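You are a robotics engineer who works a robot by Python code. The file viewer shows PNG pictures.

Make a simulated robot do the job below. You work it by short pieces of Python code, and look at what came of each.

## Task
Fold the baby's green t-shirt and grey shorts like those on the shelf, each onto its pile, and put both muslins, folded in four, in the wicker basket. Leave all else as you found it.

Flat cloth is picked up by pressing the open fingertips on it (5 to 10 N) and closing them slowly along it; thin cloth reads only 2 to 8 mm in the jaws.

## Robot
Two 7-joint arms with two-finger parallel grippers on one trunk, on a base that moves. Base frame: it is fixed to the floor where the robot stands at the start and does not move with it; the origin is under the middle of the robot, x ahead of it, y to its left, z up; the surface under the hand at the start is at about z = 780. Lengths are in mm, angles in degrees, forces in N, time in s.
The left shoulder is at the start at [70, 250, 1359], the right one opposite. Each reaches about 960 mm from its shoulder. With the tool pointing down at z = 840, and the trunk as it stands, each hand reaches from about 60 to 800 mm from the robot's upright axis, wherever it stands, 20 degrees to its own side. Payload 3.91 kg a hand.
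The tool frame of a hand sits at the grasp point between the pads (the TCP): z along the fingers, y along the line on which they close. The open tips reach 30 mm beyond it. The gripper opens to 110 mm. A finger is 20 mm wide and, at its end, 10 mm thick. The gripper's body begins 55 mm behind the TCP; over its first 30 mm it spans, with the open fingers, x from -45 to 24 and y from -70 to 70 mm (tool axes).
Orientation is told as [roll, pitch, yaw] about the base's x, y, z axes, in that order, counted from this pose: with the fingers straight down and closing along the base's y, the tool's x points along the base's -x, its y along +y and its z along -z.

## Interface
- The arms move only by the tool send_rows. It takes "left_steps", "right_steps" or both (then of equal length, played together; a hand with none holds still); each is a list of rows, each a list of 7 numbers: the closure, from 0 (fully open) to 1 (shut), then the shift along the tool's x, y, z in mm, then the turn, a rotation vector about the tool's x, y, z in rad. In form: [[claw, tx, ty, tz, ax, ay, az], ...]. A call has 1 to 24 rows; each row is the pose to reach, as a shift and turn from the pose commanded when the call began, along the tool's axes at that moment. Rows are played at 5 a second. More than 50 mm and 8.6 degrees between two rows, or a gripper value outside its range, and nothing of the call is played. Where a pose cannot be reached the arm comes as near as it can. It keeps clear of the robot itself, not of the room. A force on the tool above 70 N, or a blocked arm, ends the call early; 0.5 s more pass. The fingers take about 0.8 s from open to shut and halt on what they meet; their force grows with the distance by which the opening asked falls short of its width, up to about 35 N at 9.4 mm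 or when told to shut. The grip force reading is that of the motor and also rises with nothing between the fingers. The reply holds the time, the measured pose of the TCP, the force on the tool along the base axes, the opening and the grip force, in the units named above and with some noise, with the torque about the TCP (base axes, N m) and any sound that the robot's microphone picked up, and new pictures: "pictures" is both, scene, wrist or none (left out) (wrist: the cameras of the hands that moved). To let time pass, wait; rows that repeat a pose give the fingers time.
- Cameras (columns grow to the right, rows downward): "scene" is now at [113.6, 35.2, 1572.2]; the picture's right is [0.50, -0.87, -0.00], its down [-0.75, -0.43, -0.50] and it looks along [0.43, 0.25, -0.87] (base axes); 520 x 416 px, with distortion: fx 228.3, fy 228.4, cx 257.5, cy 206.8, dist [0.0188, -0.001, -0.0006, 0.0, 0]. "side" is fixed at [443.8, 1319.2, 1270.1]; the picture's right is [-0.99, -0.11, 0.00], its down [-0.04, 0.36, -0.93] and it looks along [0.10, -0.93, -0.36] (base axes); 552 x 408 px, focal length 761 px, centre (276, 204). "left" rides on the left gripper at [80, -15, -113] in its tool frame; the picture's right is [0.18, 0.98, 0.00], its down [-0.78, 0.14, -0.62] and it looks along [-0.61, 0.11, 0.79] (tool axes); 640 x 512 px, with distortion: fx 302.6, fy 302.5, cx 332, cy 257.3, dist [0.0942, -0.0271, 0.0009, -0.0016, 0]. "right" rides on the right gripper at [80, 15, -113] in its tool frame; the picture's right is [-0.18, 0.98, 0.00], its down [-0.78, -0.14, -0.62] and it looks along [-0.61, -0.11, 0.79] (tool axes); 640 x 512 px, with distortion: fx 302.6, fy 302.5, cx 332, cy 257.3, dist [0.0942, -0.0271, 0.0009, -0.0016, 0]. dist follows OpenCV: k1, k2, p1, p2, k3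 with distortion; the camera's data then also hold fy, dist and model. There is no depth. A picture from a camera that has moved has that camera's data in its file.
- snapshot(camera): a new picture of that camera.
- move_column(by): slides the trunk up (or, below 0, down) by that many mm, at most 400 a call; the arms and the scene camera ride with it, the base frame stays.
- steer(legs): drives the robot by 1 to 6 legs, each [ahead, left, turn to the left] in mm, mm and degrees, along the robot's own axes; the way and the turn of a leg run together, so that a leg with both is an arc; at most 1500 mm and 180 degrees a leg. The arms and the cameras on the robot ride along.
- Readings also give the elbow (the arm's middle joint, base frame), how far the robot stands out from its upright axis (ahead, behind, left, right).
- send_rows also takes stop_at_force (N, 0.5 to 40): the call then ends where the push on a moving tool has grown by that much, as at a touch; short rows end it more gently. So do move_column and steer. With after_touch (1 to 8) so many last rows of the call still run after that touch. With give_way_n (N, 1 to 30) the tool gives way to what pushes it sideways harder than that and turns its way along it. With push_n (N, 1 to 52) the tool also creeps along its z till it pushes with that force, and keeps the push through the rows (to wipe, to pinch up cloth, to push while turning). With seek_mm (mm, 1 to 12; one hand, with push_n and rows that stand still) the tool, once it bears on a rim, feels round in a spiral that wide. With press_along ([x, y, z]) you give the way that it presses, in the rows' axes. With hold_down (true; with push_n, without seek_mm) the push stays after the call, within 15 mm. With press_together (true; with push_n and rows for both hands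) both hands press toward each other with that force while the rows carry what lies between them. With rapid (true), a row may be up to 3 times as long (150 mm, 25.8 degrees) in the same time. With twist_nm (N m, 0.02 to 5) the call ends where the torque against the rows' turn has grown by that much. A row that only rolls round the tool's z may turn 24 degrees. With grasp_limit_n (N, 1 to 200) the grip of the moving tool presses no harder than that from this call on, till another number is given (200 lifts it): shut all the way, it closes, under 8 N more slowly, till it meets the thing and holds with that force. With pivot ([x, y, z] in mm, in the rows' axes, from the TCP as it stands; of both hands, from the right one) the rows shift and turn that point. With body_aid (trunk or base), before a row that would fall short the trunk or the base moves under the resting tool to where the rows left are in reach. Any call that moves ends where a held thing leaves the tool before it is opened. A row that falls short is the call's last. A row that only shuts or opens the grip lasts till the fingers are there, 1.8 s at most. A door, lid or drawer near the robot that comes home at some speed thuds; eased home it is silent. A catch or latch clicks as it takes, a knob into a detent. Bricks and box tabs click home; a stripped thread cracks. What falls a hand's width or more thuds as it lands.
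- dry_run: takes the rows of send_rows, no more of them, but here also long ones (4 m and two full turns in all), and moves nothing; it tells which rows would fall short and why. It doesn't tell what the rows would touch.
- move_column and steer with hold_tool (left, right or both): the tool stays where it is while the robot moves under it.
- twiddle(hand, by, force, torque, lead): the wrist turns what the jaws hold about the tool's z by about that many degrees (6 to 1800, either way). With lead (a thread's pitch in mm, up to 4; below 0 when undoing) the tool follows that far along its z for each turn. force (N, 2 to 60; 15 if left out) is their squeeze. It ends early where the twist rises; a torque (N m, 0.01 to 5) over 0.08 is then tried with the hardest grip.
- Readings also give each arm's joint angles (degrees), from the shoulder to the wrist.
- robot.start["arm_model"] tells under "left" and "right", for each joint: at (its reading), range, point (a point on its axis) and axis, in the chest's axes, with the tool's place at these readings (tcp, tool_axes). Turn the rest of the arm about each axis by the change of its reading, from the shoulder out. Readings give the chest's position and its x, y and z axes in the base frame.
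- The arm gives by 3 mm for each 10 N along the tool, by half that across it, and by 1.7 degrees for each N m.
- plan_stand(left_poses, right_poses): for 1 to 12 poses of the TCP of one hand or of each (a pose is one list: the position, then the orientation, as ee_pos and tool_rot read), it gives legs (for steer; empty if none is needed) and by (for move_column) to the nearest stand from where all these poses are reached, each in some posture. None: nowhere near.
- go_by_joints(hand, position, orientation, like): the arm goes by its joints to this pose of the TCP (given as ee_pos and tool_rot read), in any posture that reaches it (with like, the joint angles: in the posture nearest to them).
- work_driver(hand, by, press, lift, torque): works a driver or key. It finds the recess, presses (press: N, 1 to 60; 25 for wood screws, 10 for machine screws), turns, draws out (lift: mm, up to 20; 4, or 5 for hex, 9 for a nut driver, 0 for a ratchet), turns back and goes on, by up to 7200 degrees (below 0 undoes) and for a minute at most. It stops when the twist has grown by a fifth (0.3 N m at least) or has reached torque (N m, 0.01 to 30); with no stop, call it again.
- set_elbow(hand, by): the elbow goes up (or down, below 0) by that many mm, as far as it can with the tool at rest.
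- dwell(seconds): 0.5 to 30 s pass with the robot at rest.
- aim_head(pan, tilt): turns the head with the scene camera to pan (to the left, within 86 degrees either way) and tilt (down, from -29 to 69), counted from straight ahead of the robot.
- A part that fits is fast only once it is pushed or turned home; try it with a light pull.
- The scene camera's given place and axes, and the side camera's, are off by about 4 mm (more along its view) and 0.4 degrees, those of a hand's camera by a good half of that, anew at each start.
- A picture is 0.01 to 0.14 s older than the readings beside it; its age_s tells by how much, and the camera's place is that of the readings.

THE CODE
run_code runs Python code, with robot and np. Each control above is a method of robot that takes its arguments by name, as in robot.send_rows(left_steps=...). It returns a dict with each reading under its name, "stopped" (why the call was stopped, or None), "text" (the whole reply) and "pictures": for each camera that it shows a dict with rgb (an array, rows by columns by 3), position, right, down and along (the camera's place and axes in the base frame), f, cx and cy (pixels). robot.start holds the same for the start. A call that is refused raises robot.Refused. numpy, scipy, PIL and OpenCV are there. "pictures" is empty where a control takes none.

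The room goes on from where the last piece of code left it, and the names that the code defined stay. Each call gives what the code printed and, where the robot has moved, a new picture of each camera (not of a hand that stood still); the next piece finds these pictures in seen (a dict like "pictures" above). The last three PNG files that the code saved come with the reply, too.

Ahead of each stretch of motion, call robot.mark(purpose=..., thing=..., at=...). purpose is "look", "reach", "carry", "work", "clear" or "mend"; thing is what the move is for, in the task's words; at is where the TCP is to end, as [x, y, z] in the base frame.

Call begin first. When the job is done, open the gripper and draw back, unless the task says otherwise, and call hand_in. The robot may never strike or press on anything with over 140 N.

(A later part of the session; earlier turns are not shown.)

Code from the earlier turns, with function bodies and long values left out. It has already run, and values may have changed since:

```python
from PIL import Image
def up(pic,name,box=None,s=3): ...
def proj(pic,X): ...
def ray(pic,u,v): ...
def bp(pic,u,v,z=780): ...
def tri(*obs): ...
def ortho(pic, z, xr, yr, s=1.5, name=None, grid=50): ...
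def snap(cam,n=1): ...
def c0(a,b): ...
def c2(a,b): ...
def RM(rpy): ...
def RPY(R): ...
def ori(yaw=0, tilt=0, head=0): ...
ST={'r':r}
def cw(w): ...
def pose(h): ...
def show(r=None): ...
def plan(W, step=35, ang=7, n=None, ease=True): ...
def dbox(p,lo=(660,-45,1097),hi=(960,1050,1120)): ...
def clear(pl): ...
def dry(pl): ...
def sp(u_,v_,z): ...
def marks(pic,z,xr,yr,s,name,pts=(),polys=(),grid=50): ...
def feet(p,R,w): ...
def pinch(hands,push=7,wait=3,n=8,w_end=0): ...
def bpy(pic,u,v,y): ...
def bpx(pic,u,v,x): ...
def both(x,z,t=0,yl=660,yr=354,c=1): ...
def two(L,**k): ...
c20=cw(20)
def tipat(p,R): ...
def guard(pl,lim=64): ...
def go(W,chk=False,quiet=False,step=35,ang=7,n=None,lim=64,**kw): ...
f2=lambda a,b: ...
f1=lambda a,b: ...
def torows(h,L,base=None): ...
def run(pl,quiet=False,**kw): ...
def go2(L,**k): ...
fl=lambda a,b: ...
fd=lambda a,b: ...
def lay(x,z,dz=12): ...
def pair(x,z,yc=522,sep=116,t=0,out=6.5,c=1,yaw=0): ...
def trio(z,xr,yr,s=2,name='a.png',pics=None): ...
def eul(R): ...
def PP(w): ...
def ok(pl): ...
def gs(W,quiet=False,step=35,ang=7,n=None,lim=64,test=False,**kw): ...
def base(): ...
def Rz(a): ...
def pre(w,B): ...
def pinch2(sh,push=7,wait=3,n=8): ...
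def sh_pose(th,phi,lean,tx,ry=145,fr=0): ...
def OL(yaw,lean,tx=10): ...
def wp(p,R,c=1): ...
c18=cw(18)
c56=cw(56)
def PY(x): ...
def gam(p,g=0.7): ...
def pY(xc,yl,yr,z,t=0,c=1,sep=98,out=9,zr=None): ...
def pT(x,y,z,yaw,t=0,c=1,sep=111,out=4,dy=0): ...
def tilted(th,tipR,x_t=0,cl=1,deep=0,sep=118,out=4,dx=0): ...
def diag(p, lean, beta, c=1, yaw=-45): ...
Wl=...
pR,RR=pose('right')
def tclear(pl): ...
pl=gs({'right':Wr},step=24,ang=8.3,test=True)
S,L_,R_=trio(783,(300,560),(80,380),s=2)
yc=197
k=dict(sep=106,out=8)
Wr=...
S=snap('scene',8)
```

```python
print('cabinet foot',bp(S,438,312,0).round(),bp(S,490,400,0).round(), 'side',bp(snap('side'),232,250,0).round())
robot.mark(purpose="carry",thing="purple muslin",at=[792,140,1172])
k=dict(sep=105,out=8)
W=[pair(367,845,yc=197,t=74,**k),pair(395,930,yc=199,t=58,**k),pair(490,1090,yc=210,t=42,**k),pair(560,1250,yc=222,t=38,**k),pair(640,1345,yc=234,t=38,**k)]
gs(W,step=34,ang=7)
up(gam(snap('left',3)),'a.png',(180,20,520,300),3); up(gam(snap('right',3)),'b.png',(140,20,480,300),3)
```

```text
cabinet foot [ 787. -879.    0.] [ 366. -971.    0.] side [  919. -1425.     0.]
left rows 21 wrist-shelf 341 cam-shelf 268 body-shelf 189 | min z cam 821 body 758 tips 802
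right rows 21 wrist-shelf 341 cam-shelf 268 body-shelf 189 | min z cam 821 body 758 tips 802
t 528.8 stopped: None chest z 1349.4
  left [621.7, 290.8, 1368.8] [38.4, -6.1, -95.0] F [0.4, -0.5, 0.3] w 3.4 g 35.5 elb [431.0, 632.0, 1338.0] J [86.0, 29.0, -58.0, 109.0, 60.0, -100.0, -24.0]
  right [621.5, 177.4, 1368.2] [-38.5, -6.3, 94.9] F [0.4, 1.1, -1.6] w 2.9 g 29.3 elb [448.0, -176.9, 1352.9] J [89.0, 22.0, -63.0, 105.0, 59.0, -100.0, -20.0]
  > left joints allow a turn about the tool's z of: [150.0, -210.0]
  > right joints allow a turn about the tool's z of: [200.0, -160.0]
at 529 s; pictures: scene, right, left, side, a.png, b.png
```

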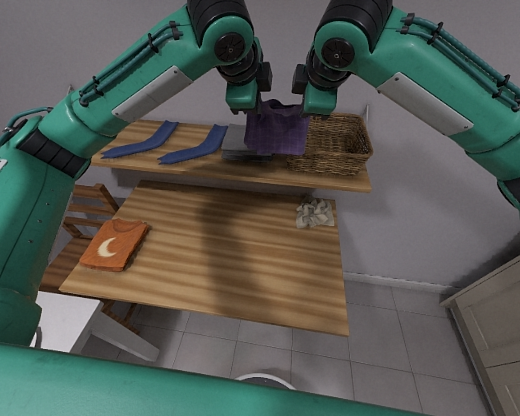

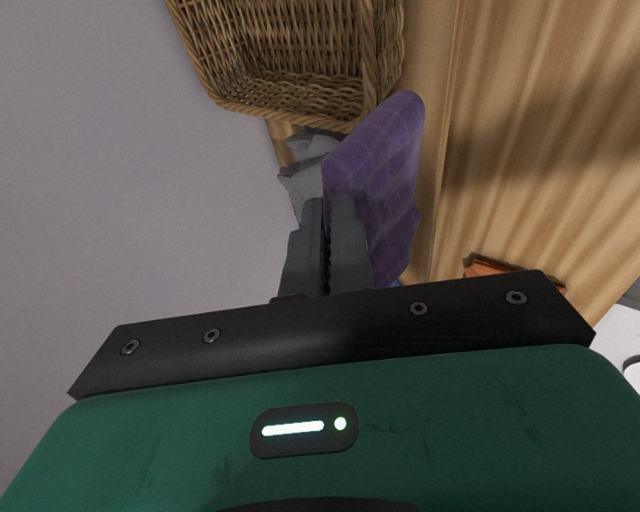

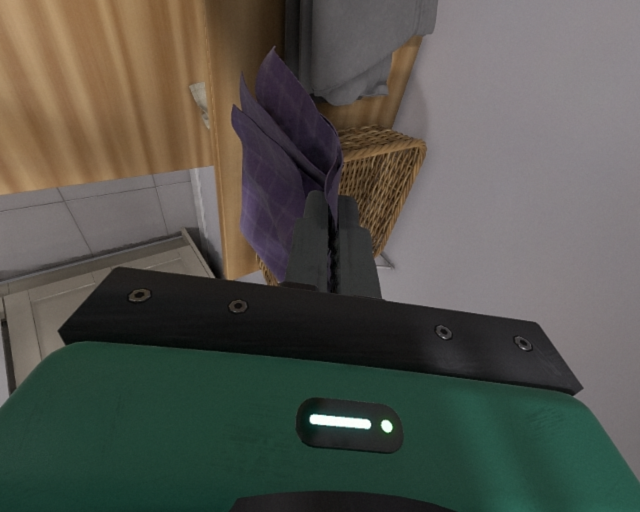

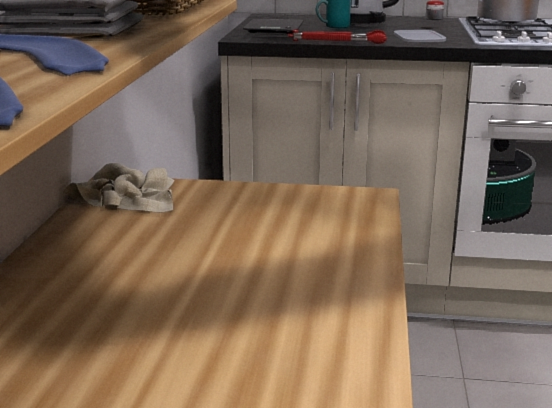

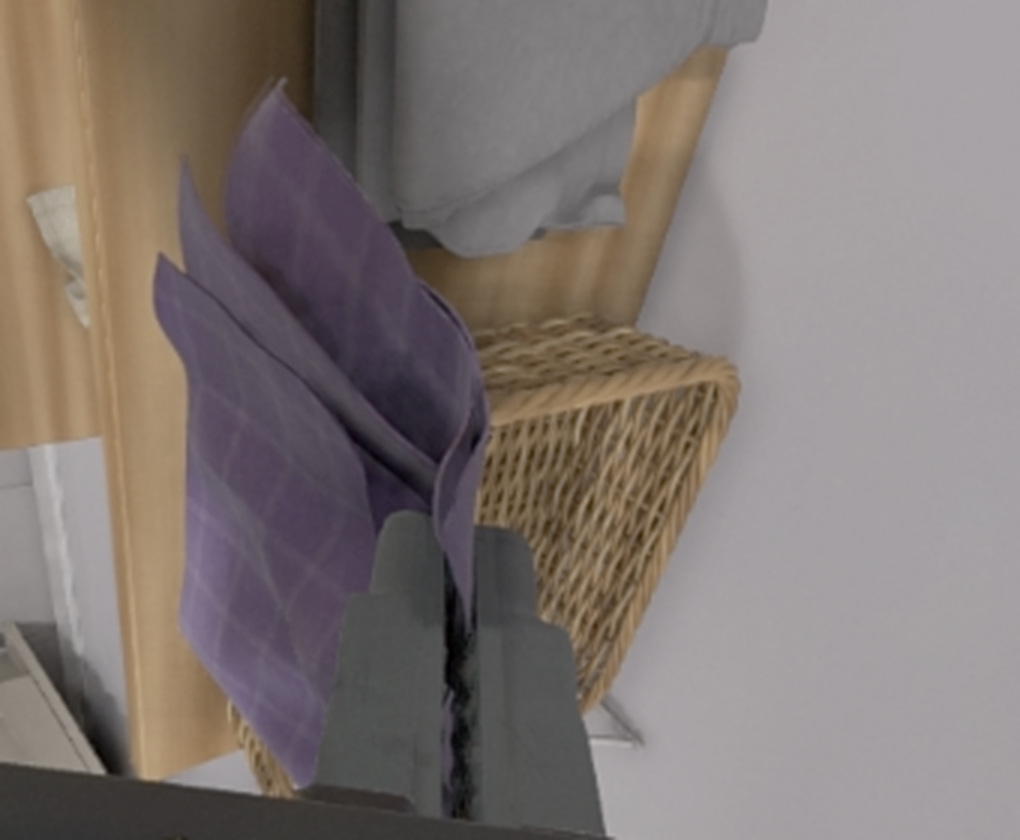

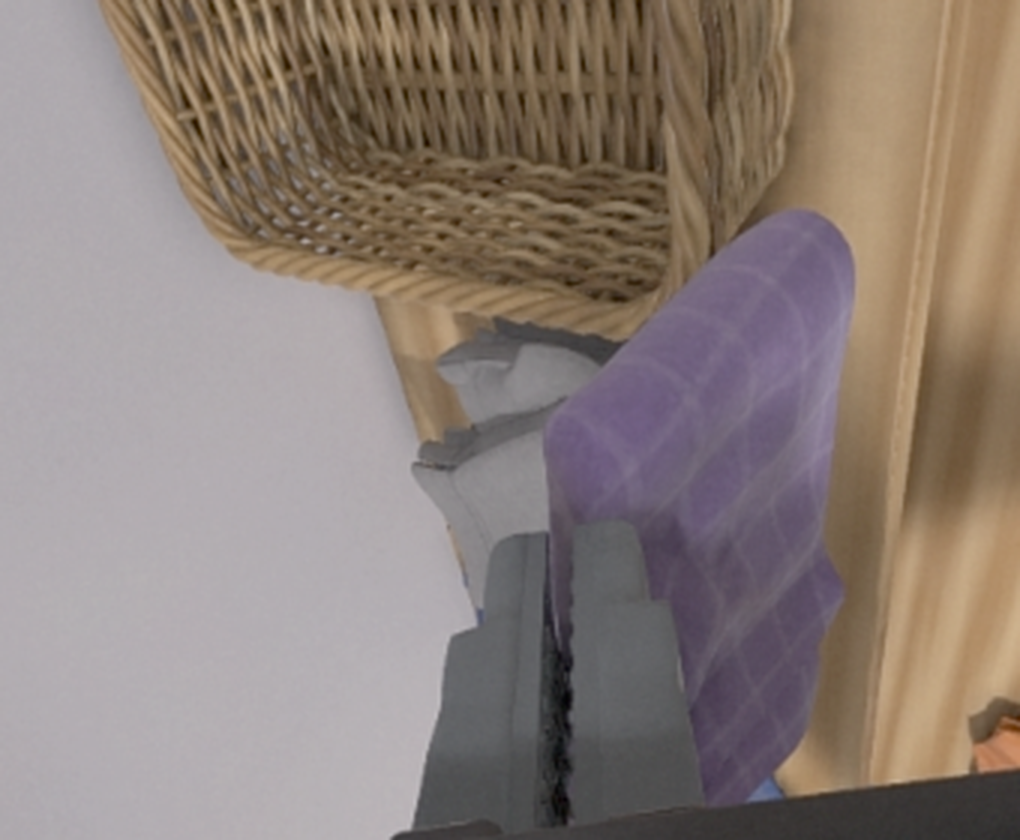

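```python
r=robot.steer(legs=[[0,-150,0]]); ST['r']=r; print(base())
pL,_=pose('left'); pR,_=pose('right'); print(pL,pR)
yc=84
W=[pair(780,1345,yc=yc,t=38,**k),pair(865,1305,yc=yc,t=38,**k),pair(888,1262,yc=yc,t=37,**k)]
W2=[pair(895,1233,yc=yc,t=35,**k),pair(875,1213,yc=yc,t=30,**k),pair(842,1187,yc=yc,t=23,**k),pair(812,1160,yc=yc,t=15,**k),pair(797,1144,yc=yc,t=11,**k)]
def bclear(pl):
    # clearance of the gripper bodies from the basket's rim (hand frame) and from the wall
    for h,L in pl.items():
        m=1e9; wx=0
        for q,Q,c in L:
            for x in np.linspace(-45,24,4):
                for y in np.linspace(-70,70,15):
                    for z in (-55,-120):
                        p=q+Q@[x,y,z]; wx=max(wx,p[0])
                        ex=abs(p[0]-826)-117; ey=abs(p[1]-93)-116
                        d=abs(max(ex,ey)) if (ex<0 or ey<0) else np.hypot(ex,ey)
                        m=min(m,np.hypot(d,max(p[2]-1200,0))-8)
        print(h,'rim %.0f'%m,'max x %.0f'%wx)
pl=gs(W+W2,test=True); bclear(pl)
gs(W,step=30)
S,L_,R_=trio(1202,(660,980),(-60,250),s=1.9)
```

```text
[ 3.9 60.7 -0.3]
[ 621.3  146.5 1368.7] [ 620.6   32.5 1368.7]
left rows 14 wrist-shelf 238 cam-shelf 149 body-shelf 90 | min z cam 1269 body 1210 tips 1141
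right rows 14 wrist-shelf 238 cam-shelf 151 body-shelf 90 | min z cam 1269 body 1210 tips 1141
ok
left rim 3 max x 906
right rim 3 max x 906
left rows 11 wrist-shelf 316 cam-shelf 237 body-shelf 164 | min z cam 1357 body 1284 tips 1255
right rows 11 wrist-shelf 316 cam-shelf 238 body-shelf 164 | min z cam 1357 body 1284 tips 1255
t 534.4 stopped: None chest z 1348.8
  left [869.9, 136.6, 1286.2] [37.4, -6.3, -95.0] F [0.7, -0.4, 0.3] w 3.4 g 34.9 elb [466.0, 373.1, 1325.9] J [85.0, 12.0, -62.0, 56.0, 54.0, -75.0, -54.0]
  right [870.3, 24.5, 1285.9] [-37.5, -6.3, 94.9] F [0.3, 0.9, -1.2] w 2.9 g 30.3 elb [469.0, -224.1, 1341.0] J [88.0, 7.0, -67.0, 52.0, 55.0, -73.0, -51.0]
  > left joints allow a turn about the tool's z of: [120.0, -260.0]
  > right joints allow a turn about the tool's z of: [250.0, -120.0]
at 535 s; pictures: scene, right, left, side, a.png
```

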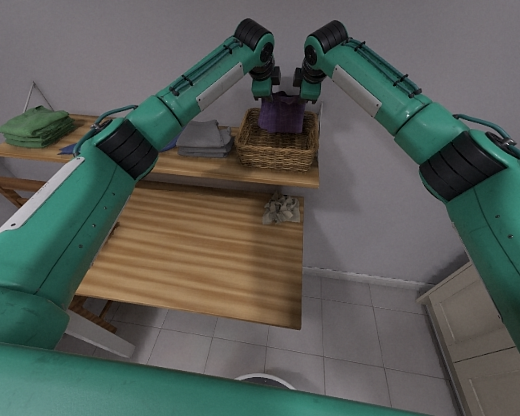

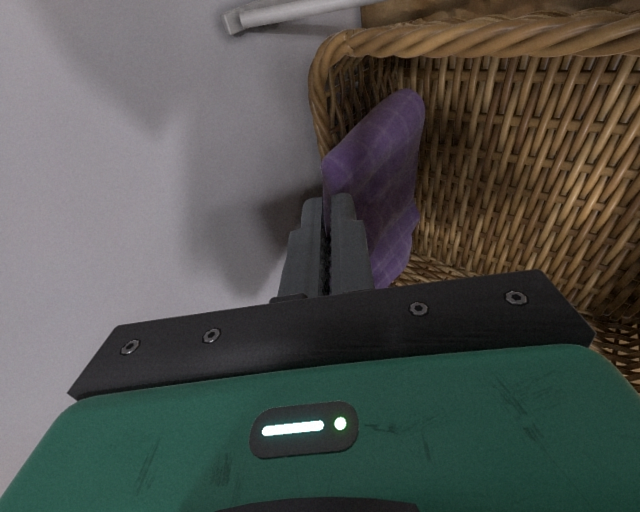

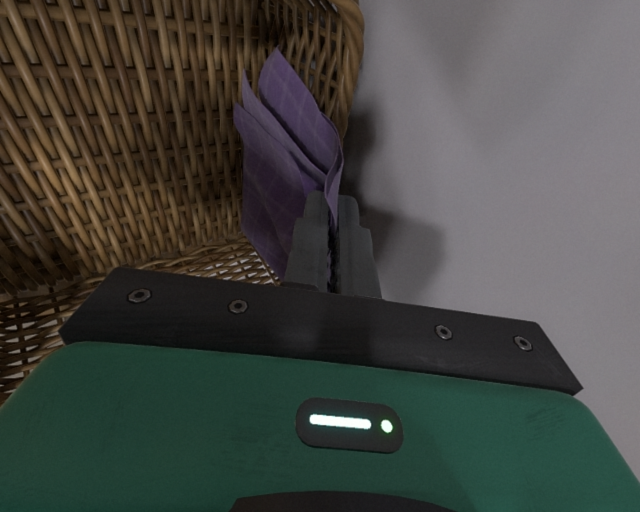

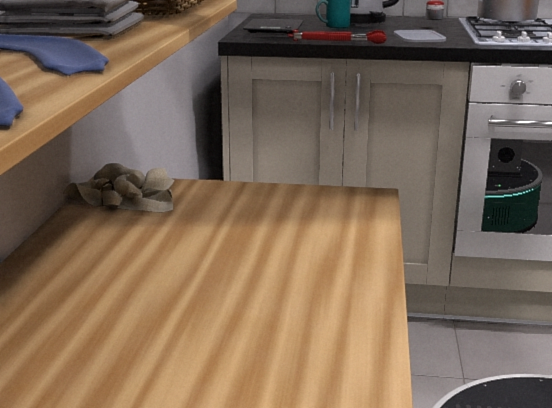

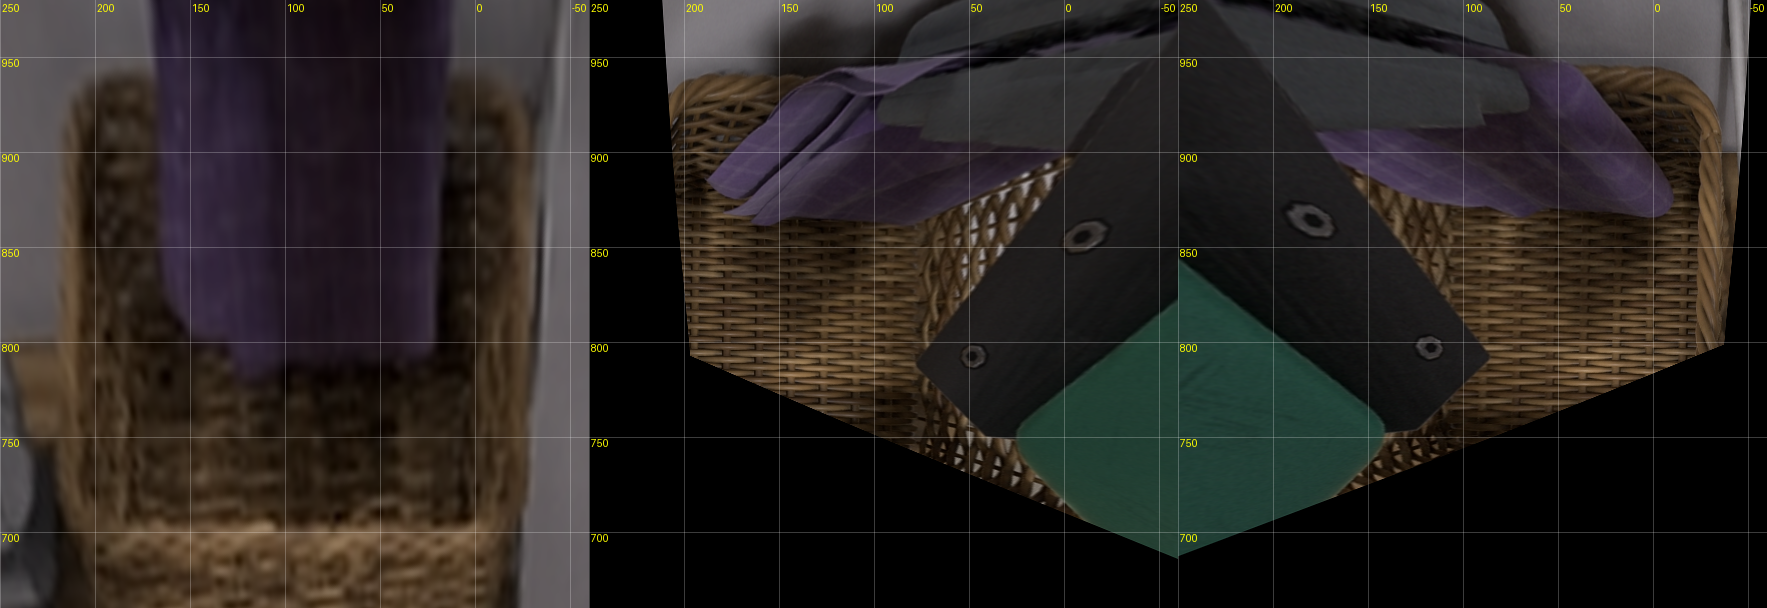

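```python
yc=83
W=[pair(910,1246,yc=yc,t=37,**k),pair(908,1228,yc=yc,t=36,**k),pair(880,1211,yc=yc,t=31,**k),pair(845,1187,yc=yc,t=23,**k),pair(816,1163,yc=yc,t=15,**k)]
W2=[pair(800,1146,yc=yc,t=10,**k)]
pl=gs(W+W2,test=True); bclear(pl)
gs(W,step=16,quiet=True)
gs(W2,step=7,stop_at_force=5)
S,L_,R_=trio(1130,(680,960),(-30,220),s=2.3)
```

```text
left rows 7 wrist-shelf 241 cam-shelf 152 body-shelf 93 | min z cam 1272 body 1213 tips 1143
right rows 7 wrist-shelf 241 cam-shelf 154 body-shelf 93 | min z cam 1272 body 1213 tips 1143
ok
left rim 8 max x 917
right rim 8 max x 917
left rows 11 wrist-shelf 253 cam-shelf 165 body-shelf 103 | min z cam 1285 body 1223 tips 1159
right rows 11 wrist-shelf 253 cam-shelf 167 body-shelf 103 | min z cam 1285 body 1223 tips 1159
left rows 5 wrist-shelf 241 cam-shelf 152 body-shelf 93 | min z cam 1272 body 1213 tips 1143
right rows 5 wrist-shelf 241 cam-shelf 154 body-shelf 93 | min z cam 1272 body 1213 tips 1143
t 538.9 stopped: None chest z 1348.8
  left [794.8, 139.3, 1175.9] [10.2, -8.4, -91.5] F [1.0, -0.2, 3.1] w 3.4 g 35.0 elb [460.0, 374.1, 1279.9] J [78.0, 12.0, -61.0, 56.0, 66.0, -91.0, -53.0]
  right [794.9, 26.0, 1175.4] [-10.2, -7.8, 91.6] F [0.6, 0.8, 0.9] w 3.1 g 30.4 elb [466.1, -220.0, 1293.1] J [81.0, 6.0, -65.0, 51.0, 67.0, -89.0, -51.0]
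  > left joints allow a turn about the tool's z of: [120.0, -260.0]
  > right joints allow a turn about the tool's z of: [230.0, -120.0]
at 541 s; pictures: scene, right, left, side, a.png
```

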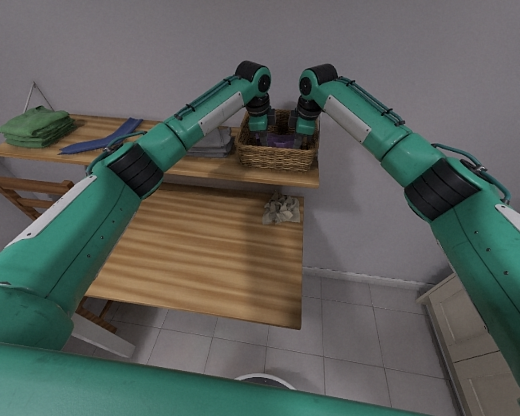

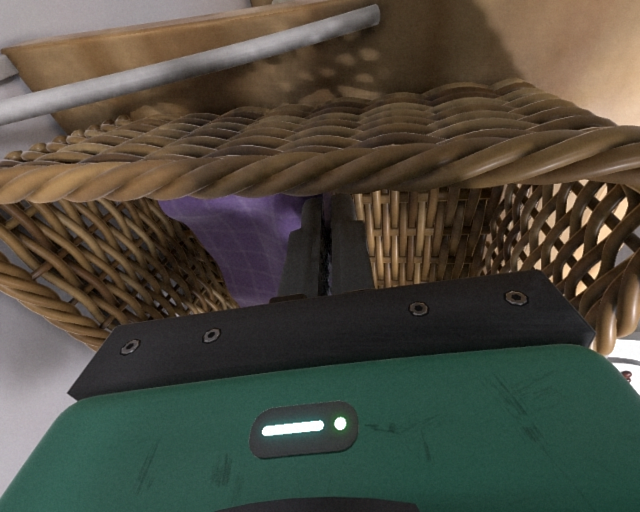

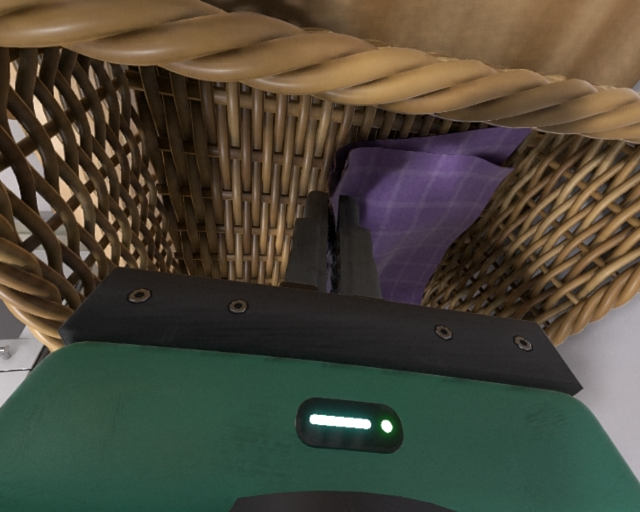

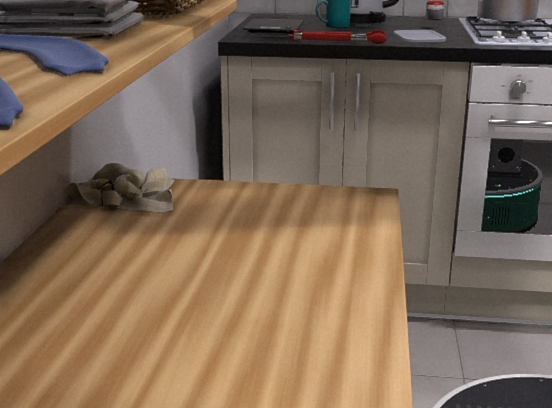

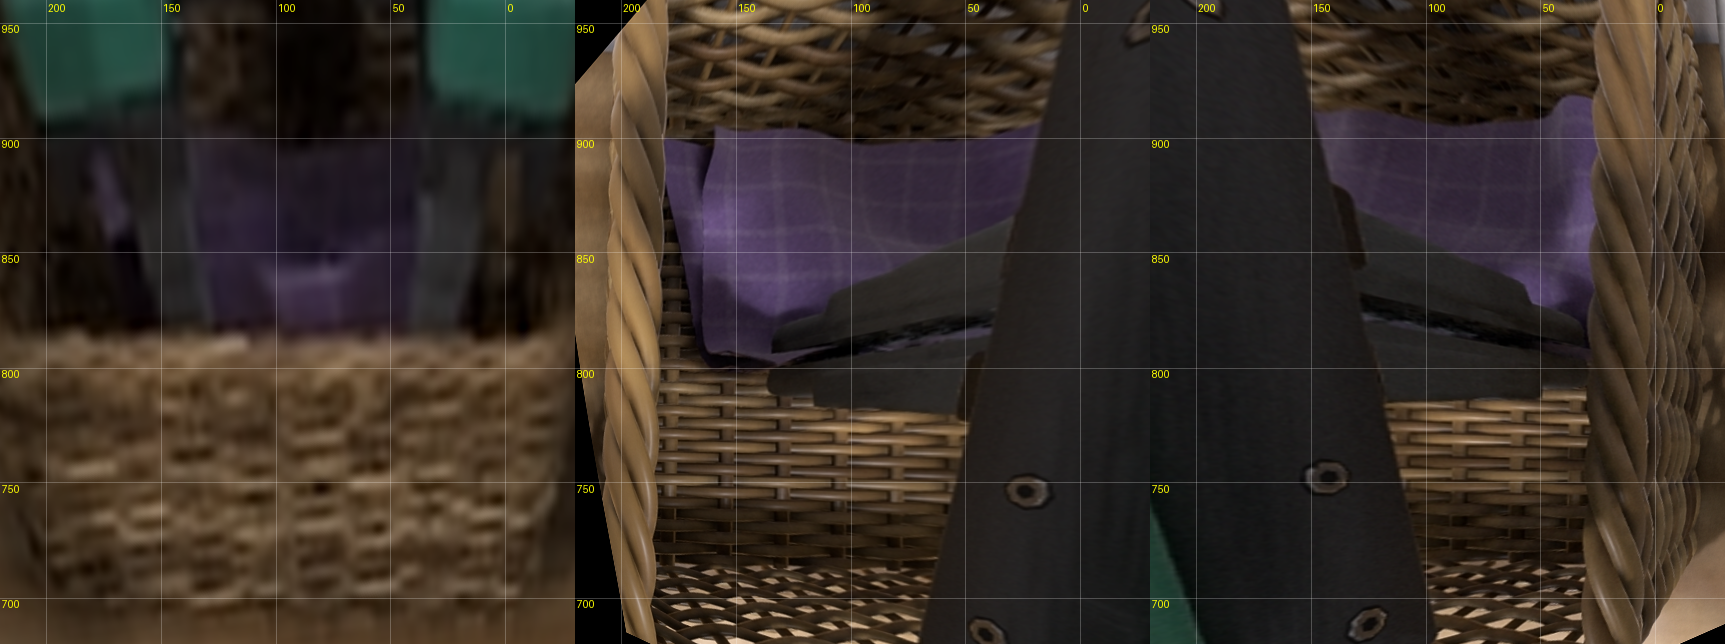

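```python
import inspect
show()
```

```text
t 538.9 stopped: None chest z 1348.8
  left [794.8, 139.3, 1175.9] [10.2, -8.4, -91.5] F [1.0, -0.2, 3.1] w 3.4 g 35.0 elb [460.0, 374.1, 1279.9] J [78.0, 12.0, -61.0, 56.0, 66.0, -91.0, -53.0]
  right [794.9, 26.0, 1175.4] [-10.2, -7.8, 91.6] F [0.6, 0.8, 0.9] w 3.1 g 30.4 elb [466.1, -220.0, 1293.1] J [81.0, 6.0, -65.0, 51.0, 67.0, -89.0, -51.0]
  > left joints allow a turn about the tool's z of: [120.0, -260.0]
  > right joints allow a turn about the tool's z of: [230.0, -120.0]
at 541 s; pictures: none, as the robot has not moved
```

```python
S=snap('scene',3); L_=snap('left',2); R_=snap('right',2); Sd=snap('side',2)
Image.fromarray(np.hstack([gam(L_),gam(R_)])).save('a.png')
Image.fromarray(gam(S)).resize((1040,832),Image.LANCZOS).save('b.png')
Image.fromarray(gam(Sd)).resize((1104,816),Image.LANCZOS).save('c.png')
k=dict(sep=105,out=8)
W=[pair(800,1149,yc=83,t=9,c=c20,**k),pair(790,1152,yc=83,t=4,c=c20,**k),pair(772,1160,yc=83,t=0,c=c20,**k),pair(765,1190,yc=83,t=5,c=c20,**k),pair(750,1240,yc=83,t=20,c=c20,**k)]
pl=gs(W,test=True,step=12); bclear(pl)
for w in W: bclear({'left':[w[0]],'right':[w[1]]})
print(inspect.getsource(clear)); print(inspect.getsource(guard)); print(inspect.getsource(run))
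```

```text
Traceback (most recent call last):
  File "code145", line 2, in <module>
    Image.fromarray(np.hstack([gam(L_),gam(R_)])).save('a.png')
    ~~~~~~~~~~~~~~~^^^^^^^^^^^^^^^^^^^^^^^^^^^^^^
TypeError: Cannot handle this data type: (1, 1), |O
at 541 s; pictures: none, as the robot has not moved
```

```python
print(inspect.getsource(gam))
A=lambda p: np.array(gam(p))
Image.fromarray(np.hstack([A(L_),A(R_)])).save('a.png')
Image.fromarray(A(S)).resize((1040,832),Image.LANCZOS).save('b.png')
Image.fromarray(A(Sd)).resize((1104,816),Image.LANCZOS).save('c.png')
k=dict(sep=105,out=8)
W=[pair(800,1149,yc=83,t=9,c=c20,**k),pair(790,1152,yc=83,t=4,c=c20,**k),pair(772,1160,yc=83,t=0,c=c20,**k),pair(765,1190,yc=83,t=5,c=c20,**k),pair(750,1240,yc=83,t=20,c=c20,**k)]
pl=gs(W,test=True,step=12); bclear(pl)
for w in W: bclear({'left':[w[0]],'right':[w[1]]})
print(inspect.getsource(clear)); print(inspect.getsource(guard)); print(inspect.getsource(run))
```

```text
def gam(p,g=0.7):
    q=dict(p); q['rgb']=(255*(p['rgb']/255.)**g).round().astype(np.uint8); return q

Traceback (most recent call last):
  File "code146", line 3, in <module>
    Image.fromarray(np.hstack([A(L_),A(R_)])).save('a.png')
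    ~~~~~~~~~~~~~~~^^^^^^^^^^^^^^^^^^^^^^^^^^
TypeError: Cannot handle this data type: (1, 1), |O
at 541 s; pictures: none, as the robot has not moved
```

```python
A=lambda p: gam(p)['rgb']
Image.fromarray(np.hstack([A(L_),A(R_)])).save('a.png')
Image.fromarray(A(S)).resize((1040,832),Image.LANCZOS).save('b.png')
Image.fromarray(A(Sd)).resize((1104,816),Image.LANCZOS).save('c.png')
k=dict(sep=105,out=8)
W=[pair(800,1149,yc=83,t=9,c=c20,**k),pair(790,1152,yc=83,t=4,c=c20,**k),pair(772,1160,yc=83,t=0,c=c20,**k),pair(765,1190,yc=83,t=5,c=c20,**k),pair(750,1240,yc=83,t=20,c=c20,**k)]
pl=gs(W,test=True,step=12); bclear(pl)
for w in W: bclear({'left':[w[0]],'right':[w[1]]})
```

```text
left rows 11 wrist-shelf 243 cam-shelf 154 body-shelf 96 | min z cam 1274 body 1216 tips 1144
right rows 11 wrist-shelf 243 cam-shelf 156 body-shelf 96 | min z cam 1274 body 1216 tips 1144
ok
left rim 11 max x 856
right rim 11 max x 856
left rim 12 max x 856
right rim 12 max x 856
left rim 20 max x 854
right rim 20 max x 854
left rim 33 max x 842
right rim 33 max x 842
left rim 58 max x 828
right rim 58 max x 828
left rim 96 max x 788
right rim 96 max x 788
at 541 s; pictures: scene, side, a.png, b.png, c.png
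```

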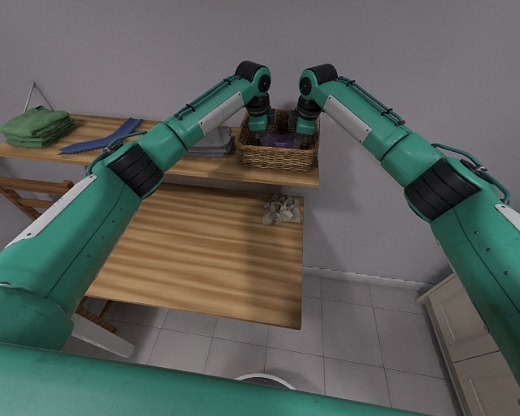

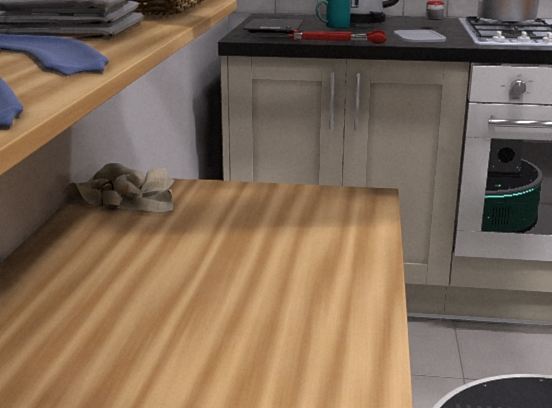

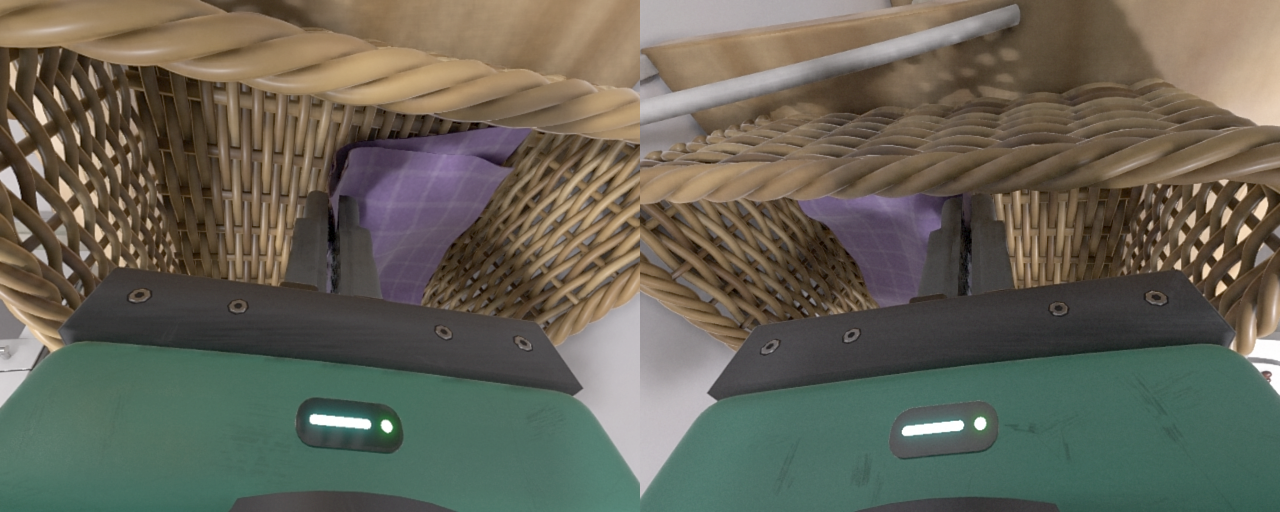

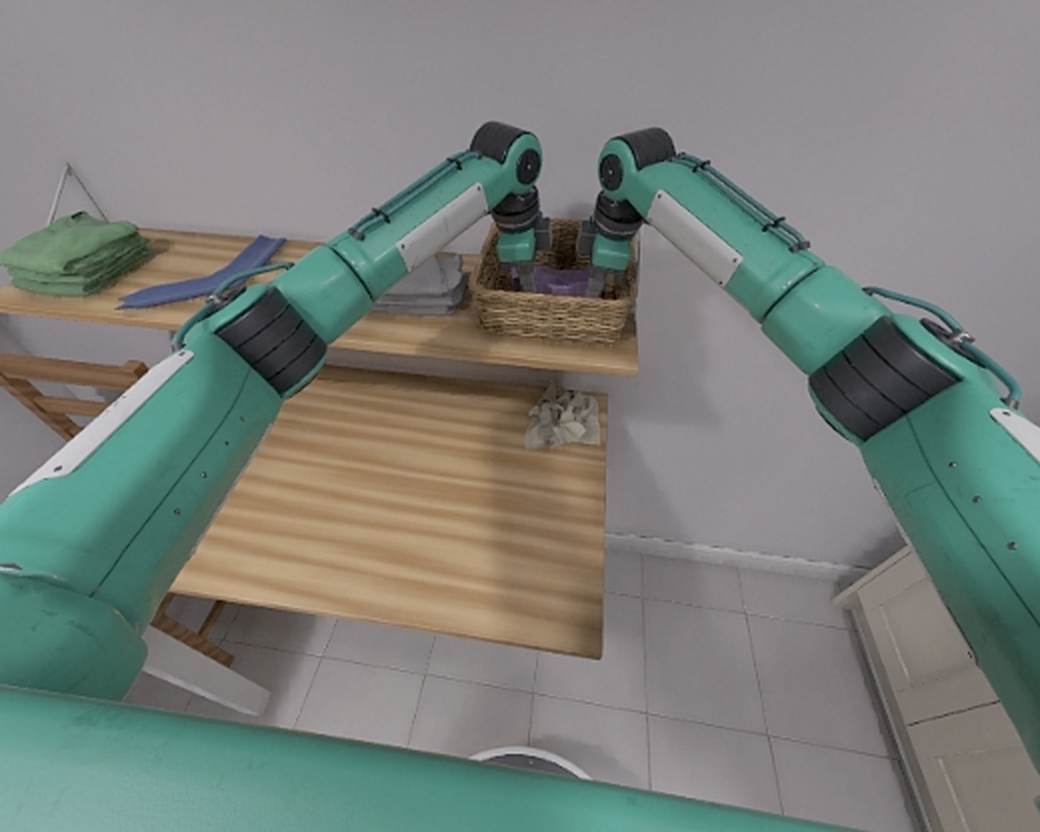

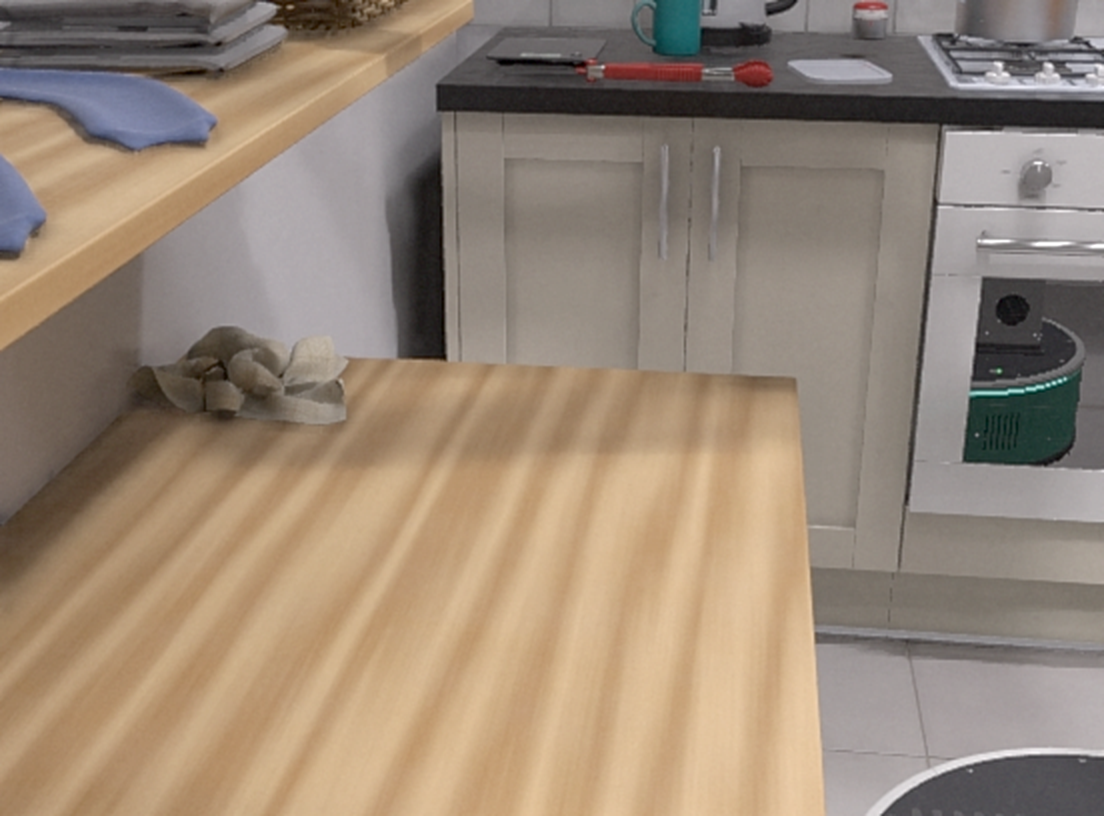

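```python
robot.mark(purpose='clear',thing='purple muslin',at=[755,83,1240])
W=[pair(798,1148,yc=83,t=8,c=c18,**k)]
pl=plan({'left':[W[0][0]],'right':[W[0][1]]},n=3); run(pl,quiet=True)
W=[pair(788,1150,yc=83,t=3,c=c18,**k),pair(770,1156,yc=83,t=0,c=c18,**k),pair(762,1185,yc=83,t=4,c=c18,**k),pair(760,1235,yc=83,t=14,c=c18,**k)]
pl=gs(W,test=True,step=14); bclear(pl)
run(pl)
L_=snap('left',2); R_=snap('right',2)
Image.fromarray(np.hstack([A(L_),A(R_)])).save('a.png')
```

```text
left rows 9 wrist-shelf 246 cam-shelf 158 body-shelf 104 | min z cam 1278 body 1224 tips 1146
right rows 9 wrist-shelf 246 cam-shelf 160 body-shelf 104 | min z cam 1278 body 1224 tips 1146
ok
left rim 17 max x 854
right rim 17 max x 854
t 544.9 stopped: None chest z 1349.3
  left [753.0, 139.4, 1265.1] [14.0, -7.7, -91.9] F [0.6, -0.3, 0.2] w 18.5 g 0.0 elb [457.2, 406.0, 1309.0] J [82.0, 17.0, -60.0, 70.0, 68.0, -98.0, -44.0]
  right [752.0, 26.3, 1264.0] [-14.3, -7.9, 92.0] F [0.3, 1.0, -0.4] w 18.1 g 0.1 elb [463.7, -255.9, 1319.0] J [84.0, 11.0, -62.0, 67.0, 68.0, -96.0, -42.0]
  > left joints allow a turn about the tool's z of: [130.0, -230.0]
  > right joints allow a turn about the tool's z of: [230.0, -130.0]
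at 545 s; pictures: scene, right, left, side, a.png
```

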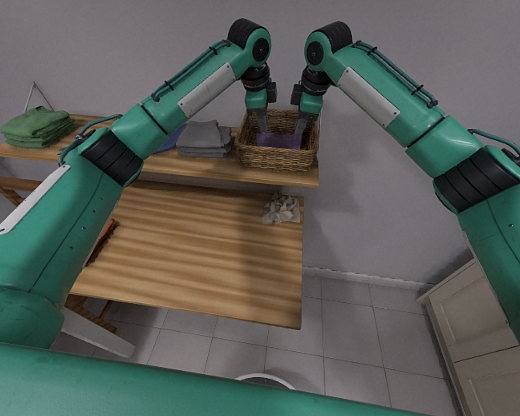

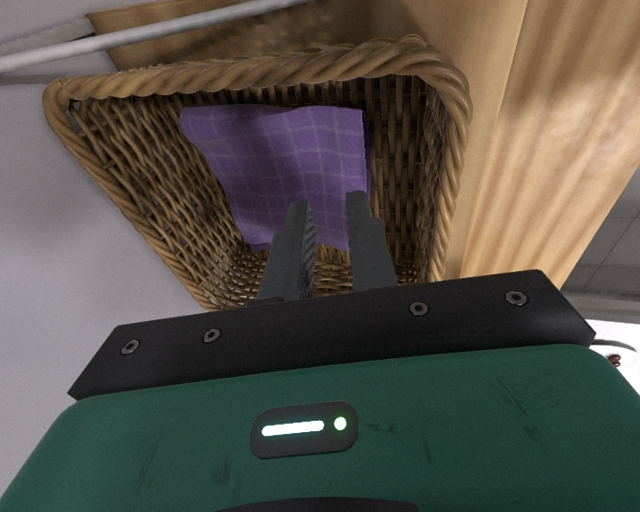

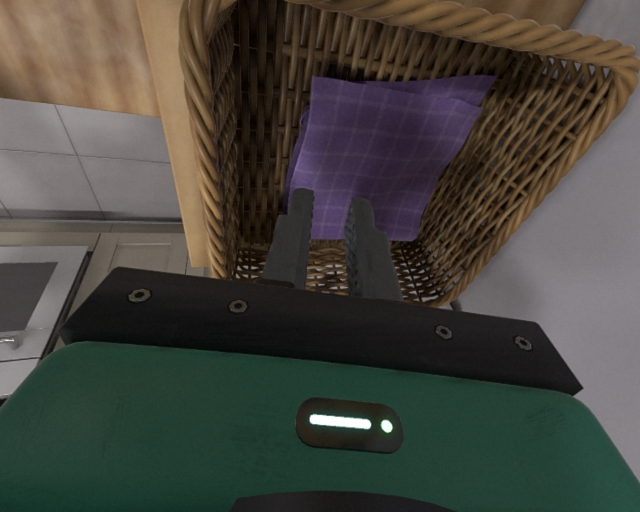

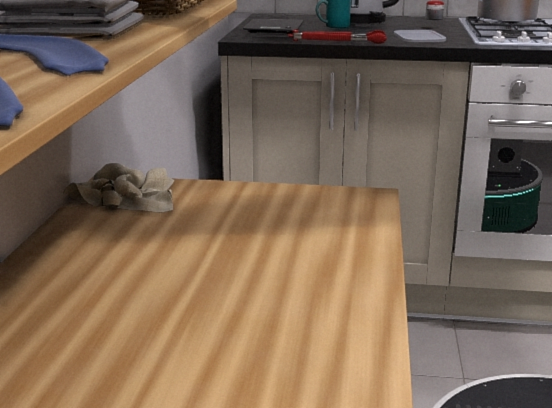

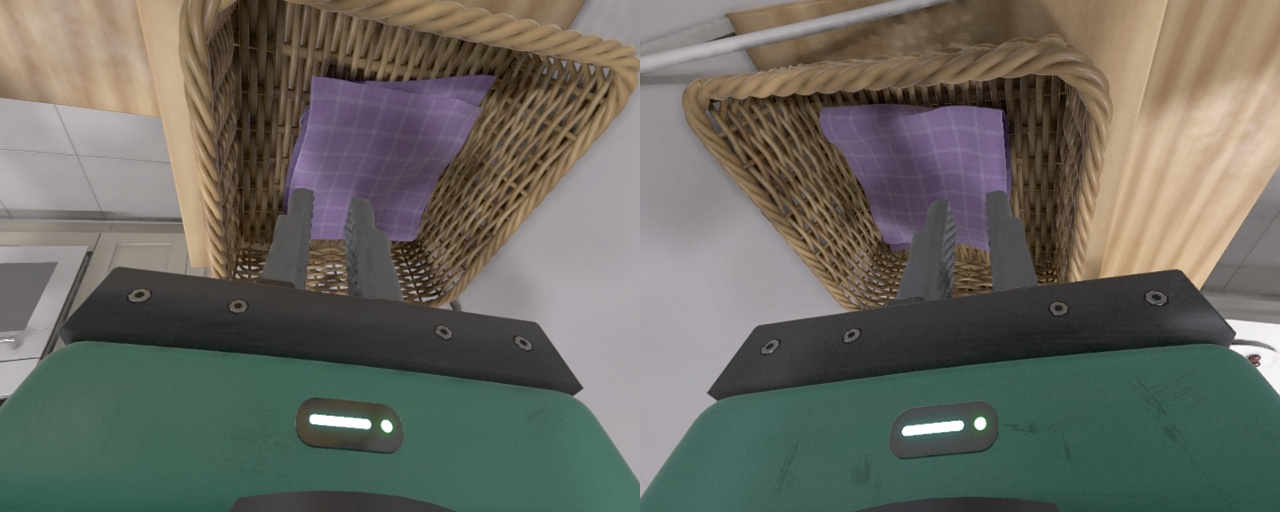

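```python
S=snap('scene',4)
trio(1132,(690,970),(-50,230),s=2,name='a.png',pics=[S,L_,R_])
Image.fromarray(A(L_)[40:290,240:540]).resize((1200,1000),Image.LANCZOS).save('b.png')
Image.fromarray(A(R_)[60:310,130:430]).resize((1200,1000),Image.LANCZOS).save('c.png')
```

```text
at 545 s; pictures: a.png, b.png, c.png
```

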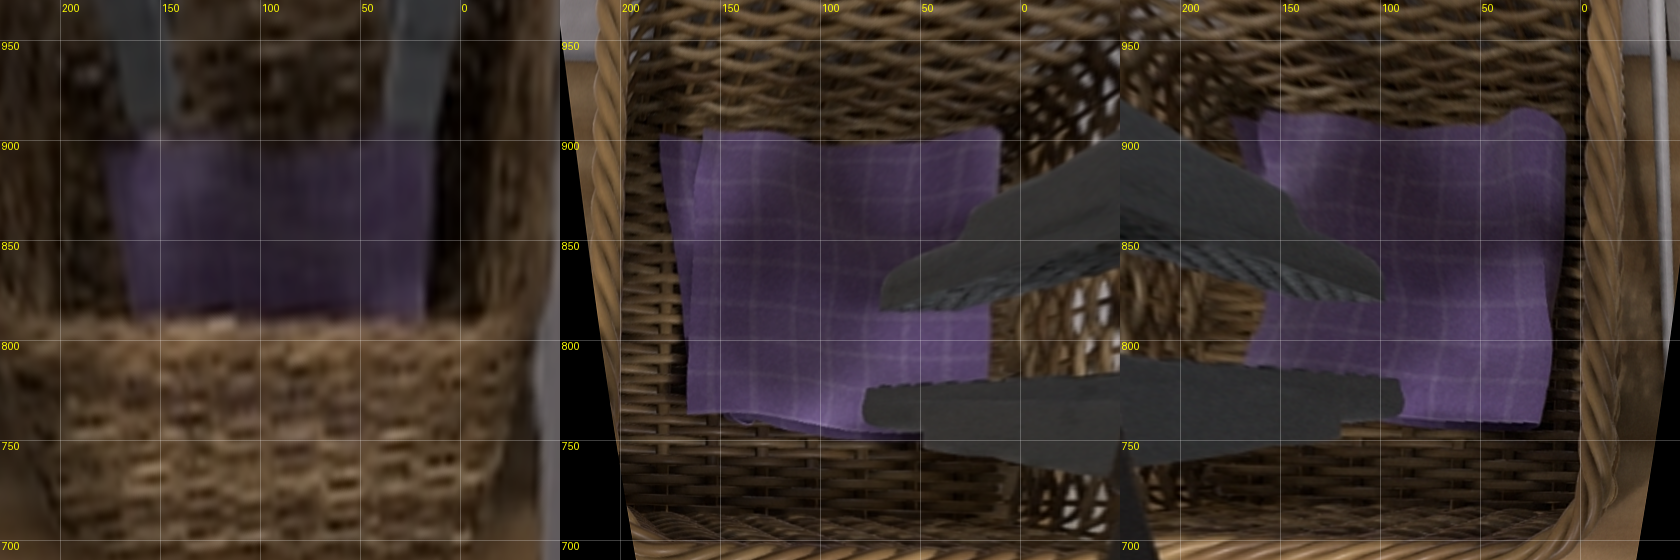

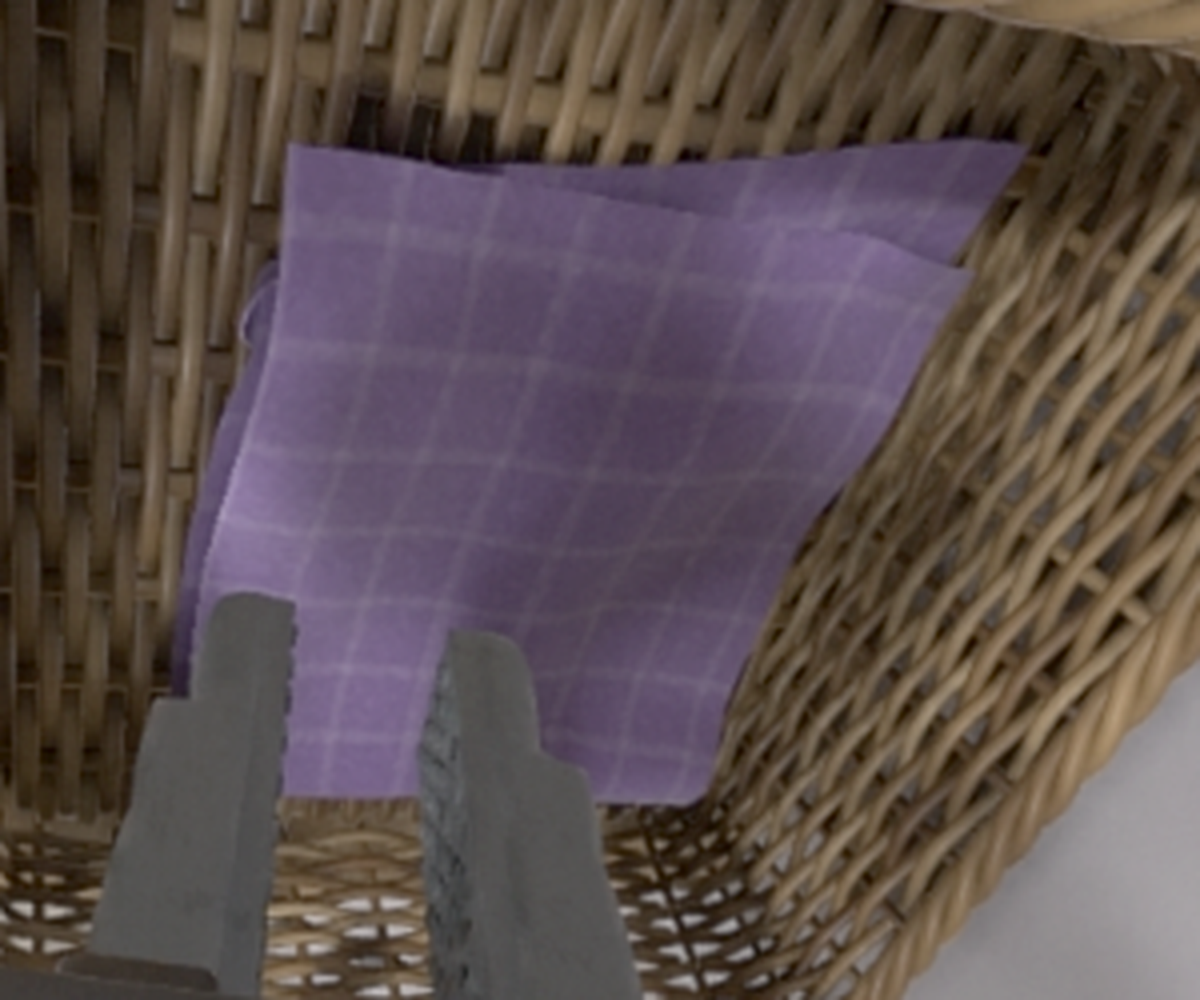

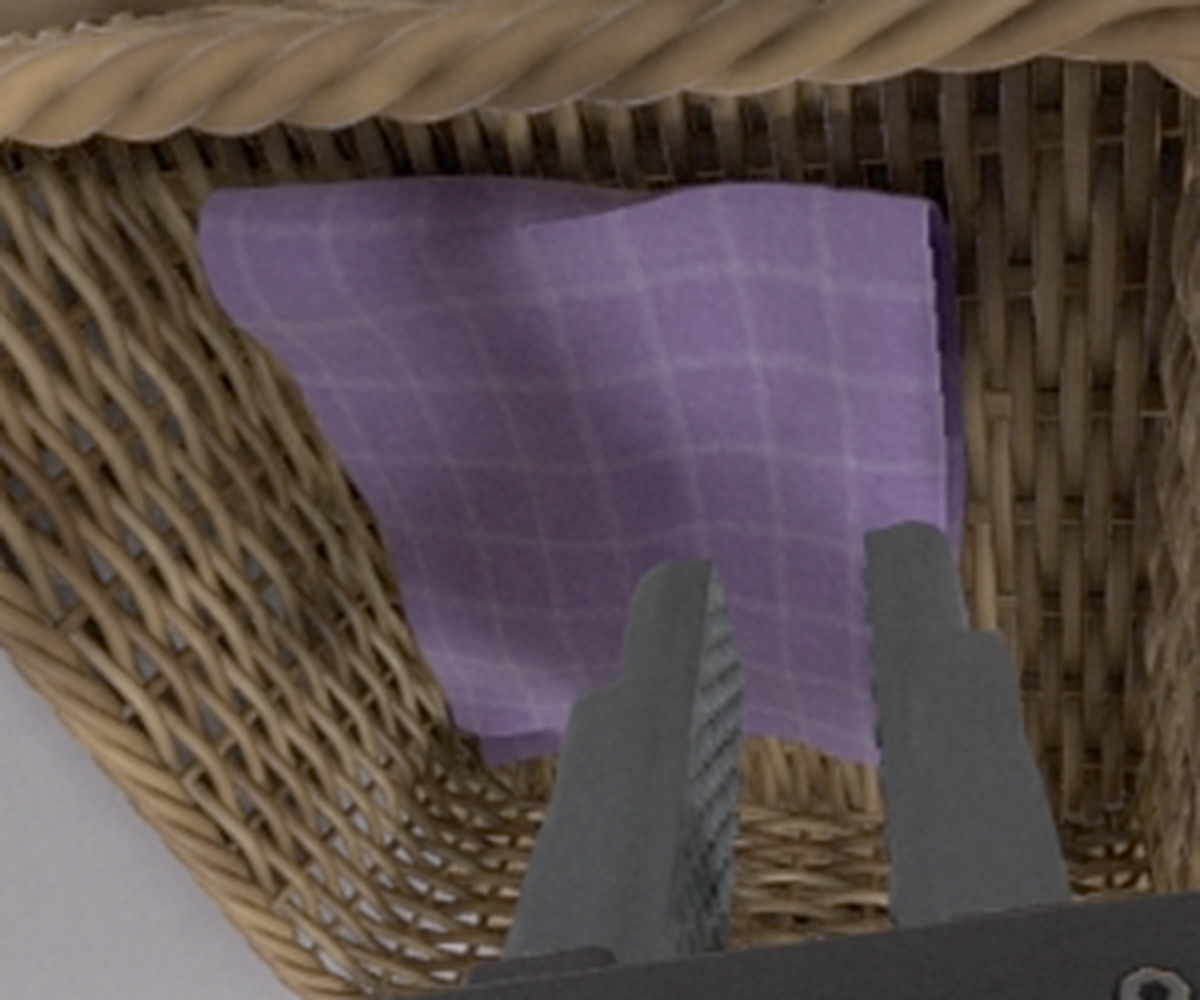

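```python
S=snap('scene',8); Sd=snap('side',6)
ortho(gam(S),785,(700,980),(-80,200),3.5,'a.png')
Image.fromarray(A(Sd)[140:230,50:200]).resize((1200,720),Image.LANCZOS).save('b.png')
base()
```

```text
at 545 s; pictures: a.png, b.png
```

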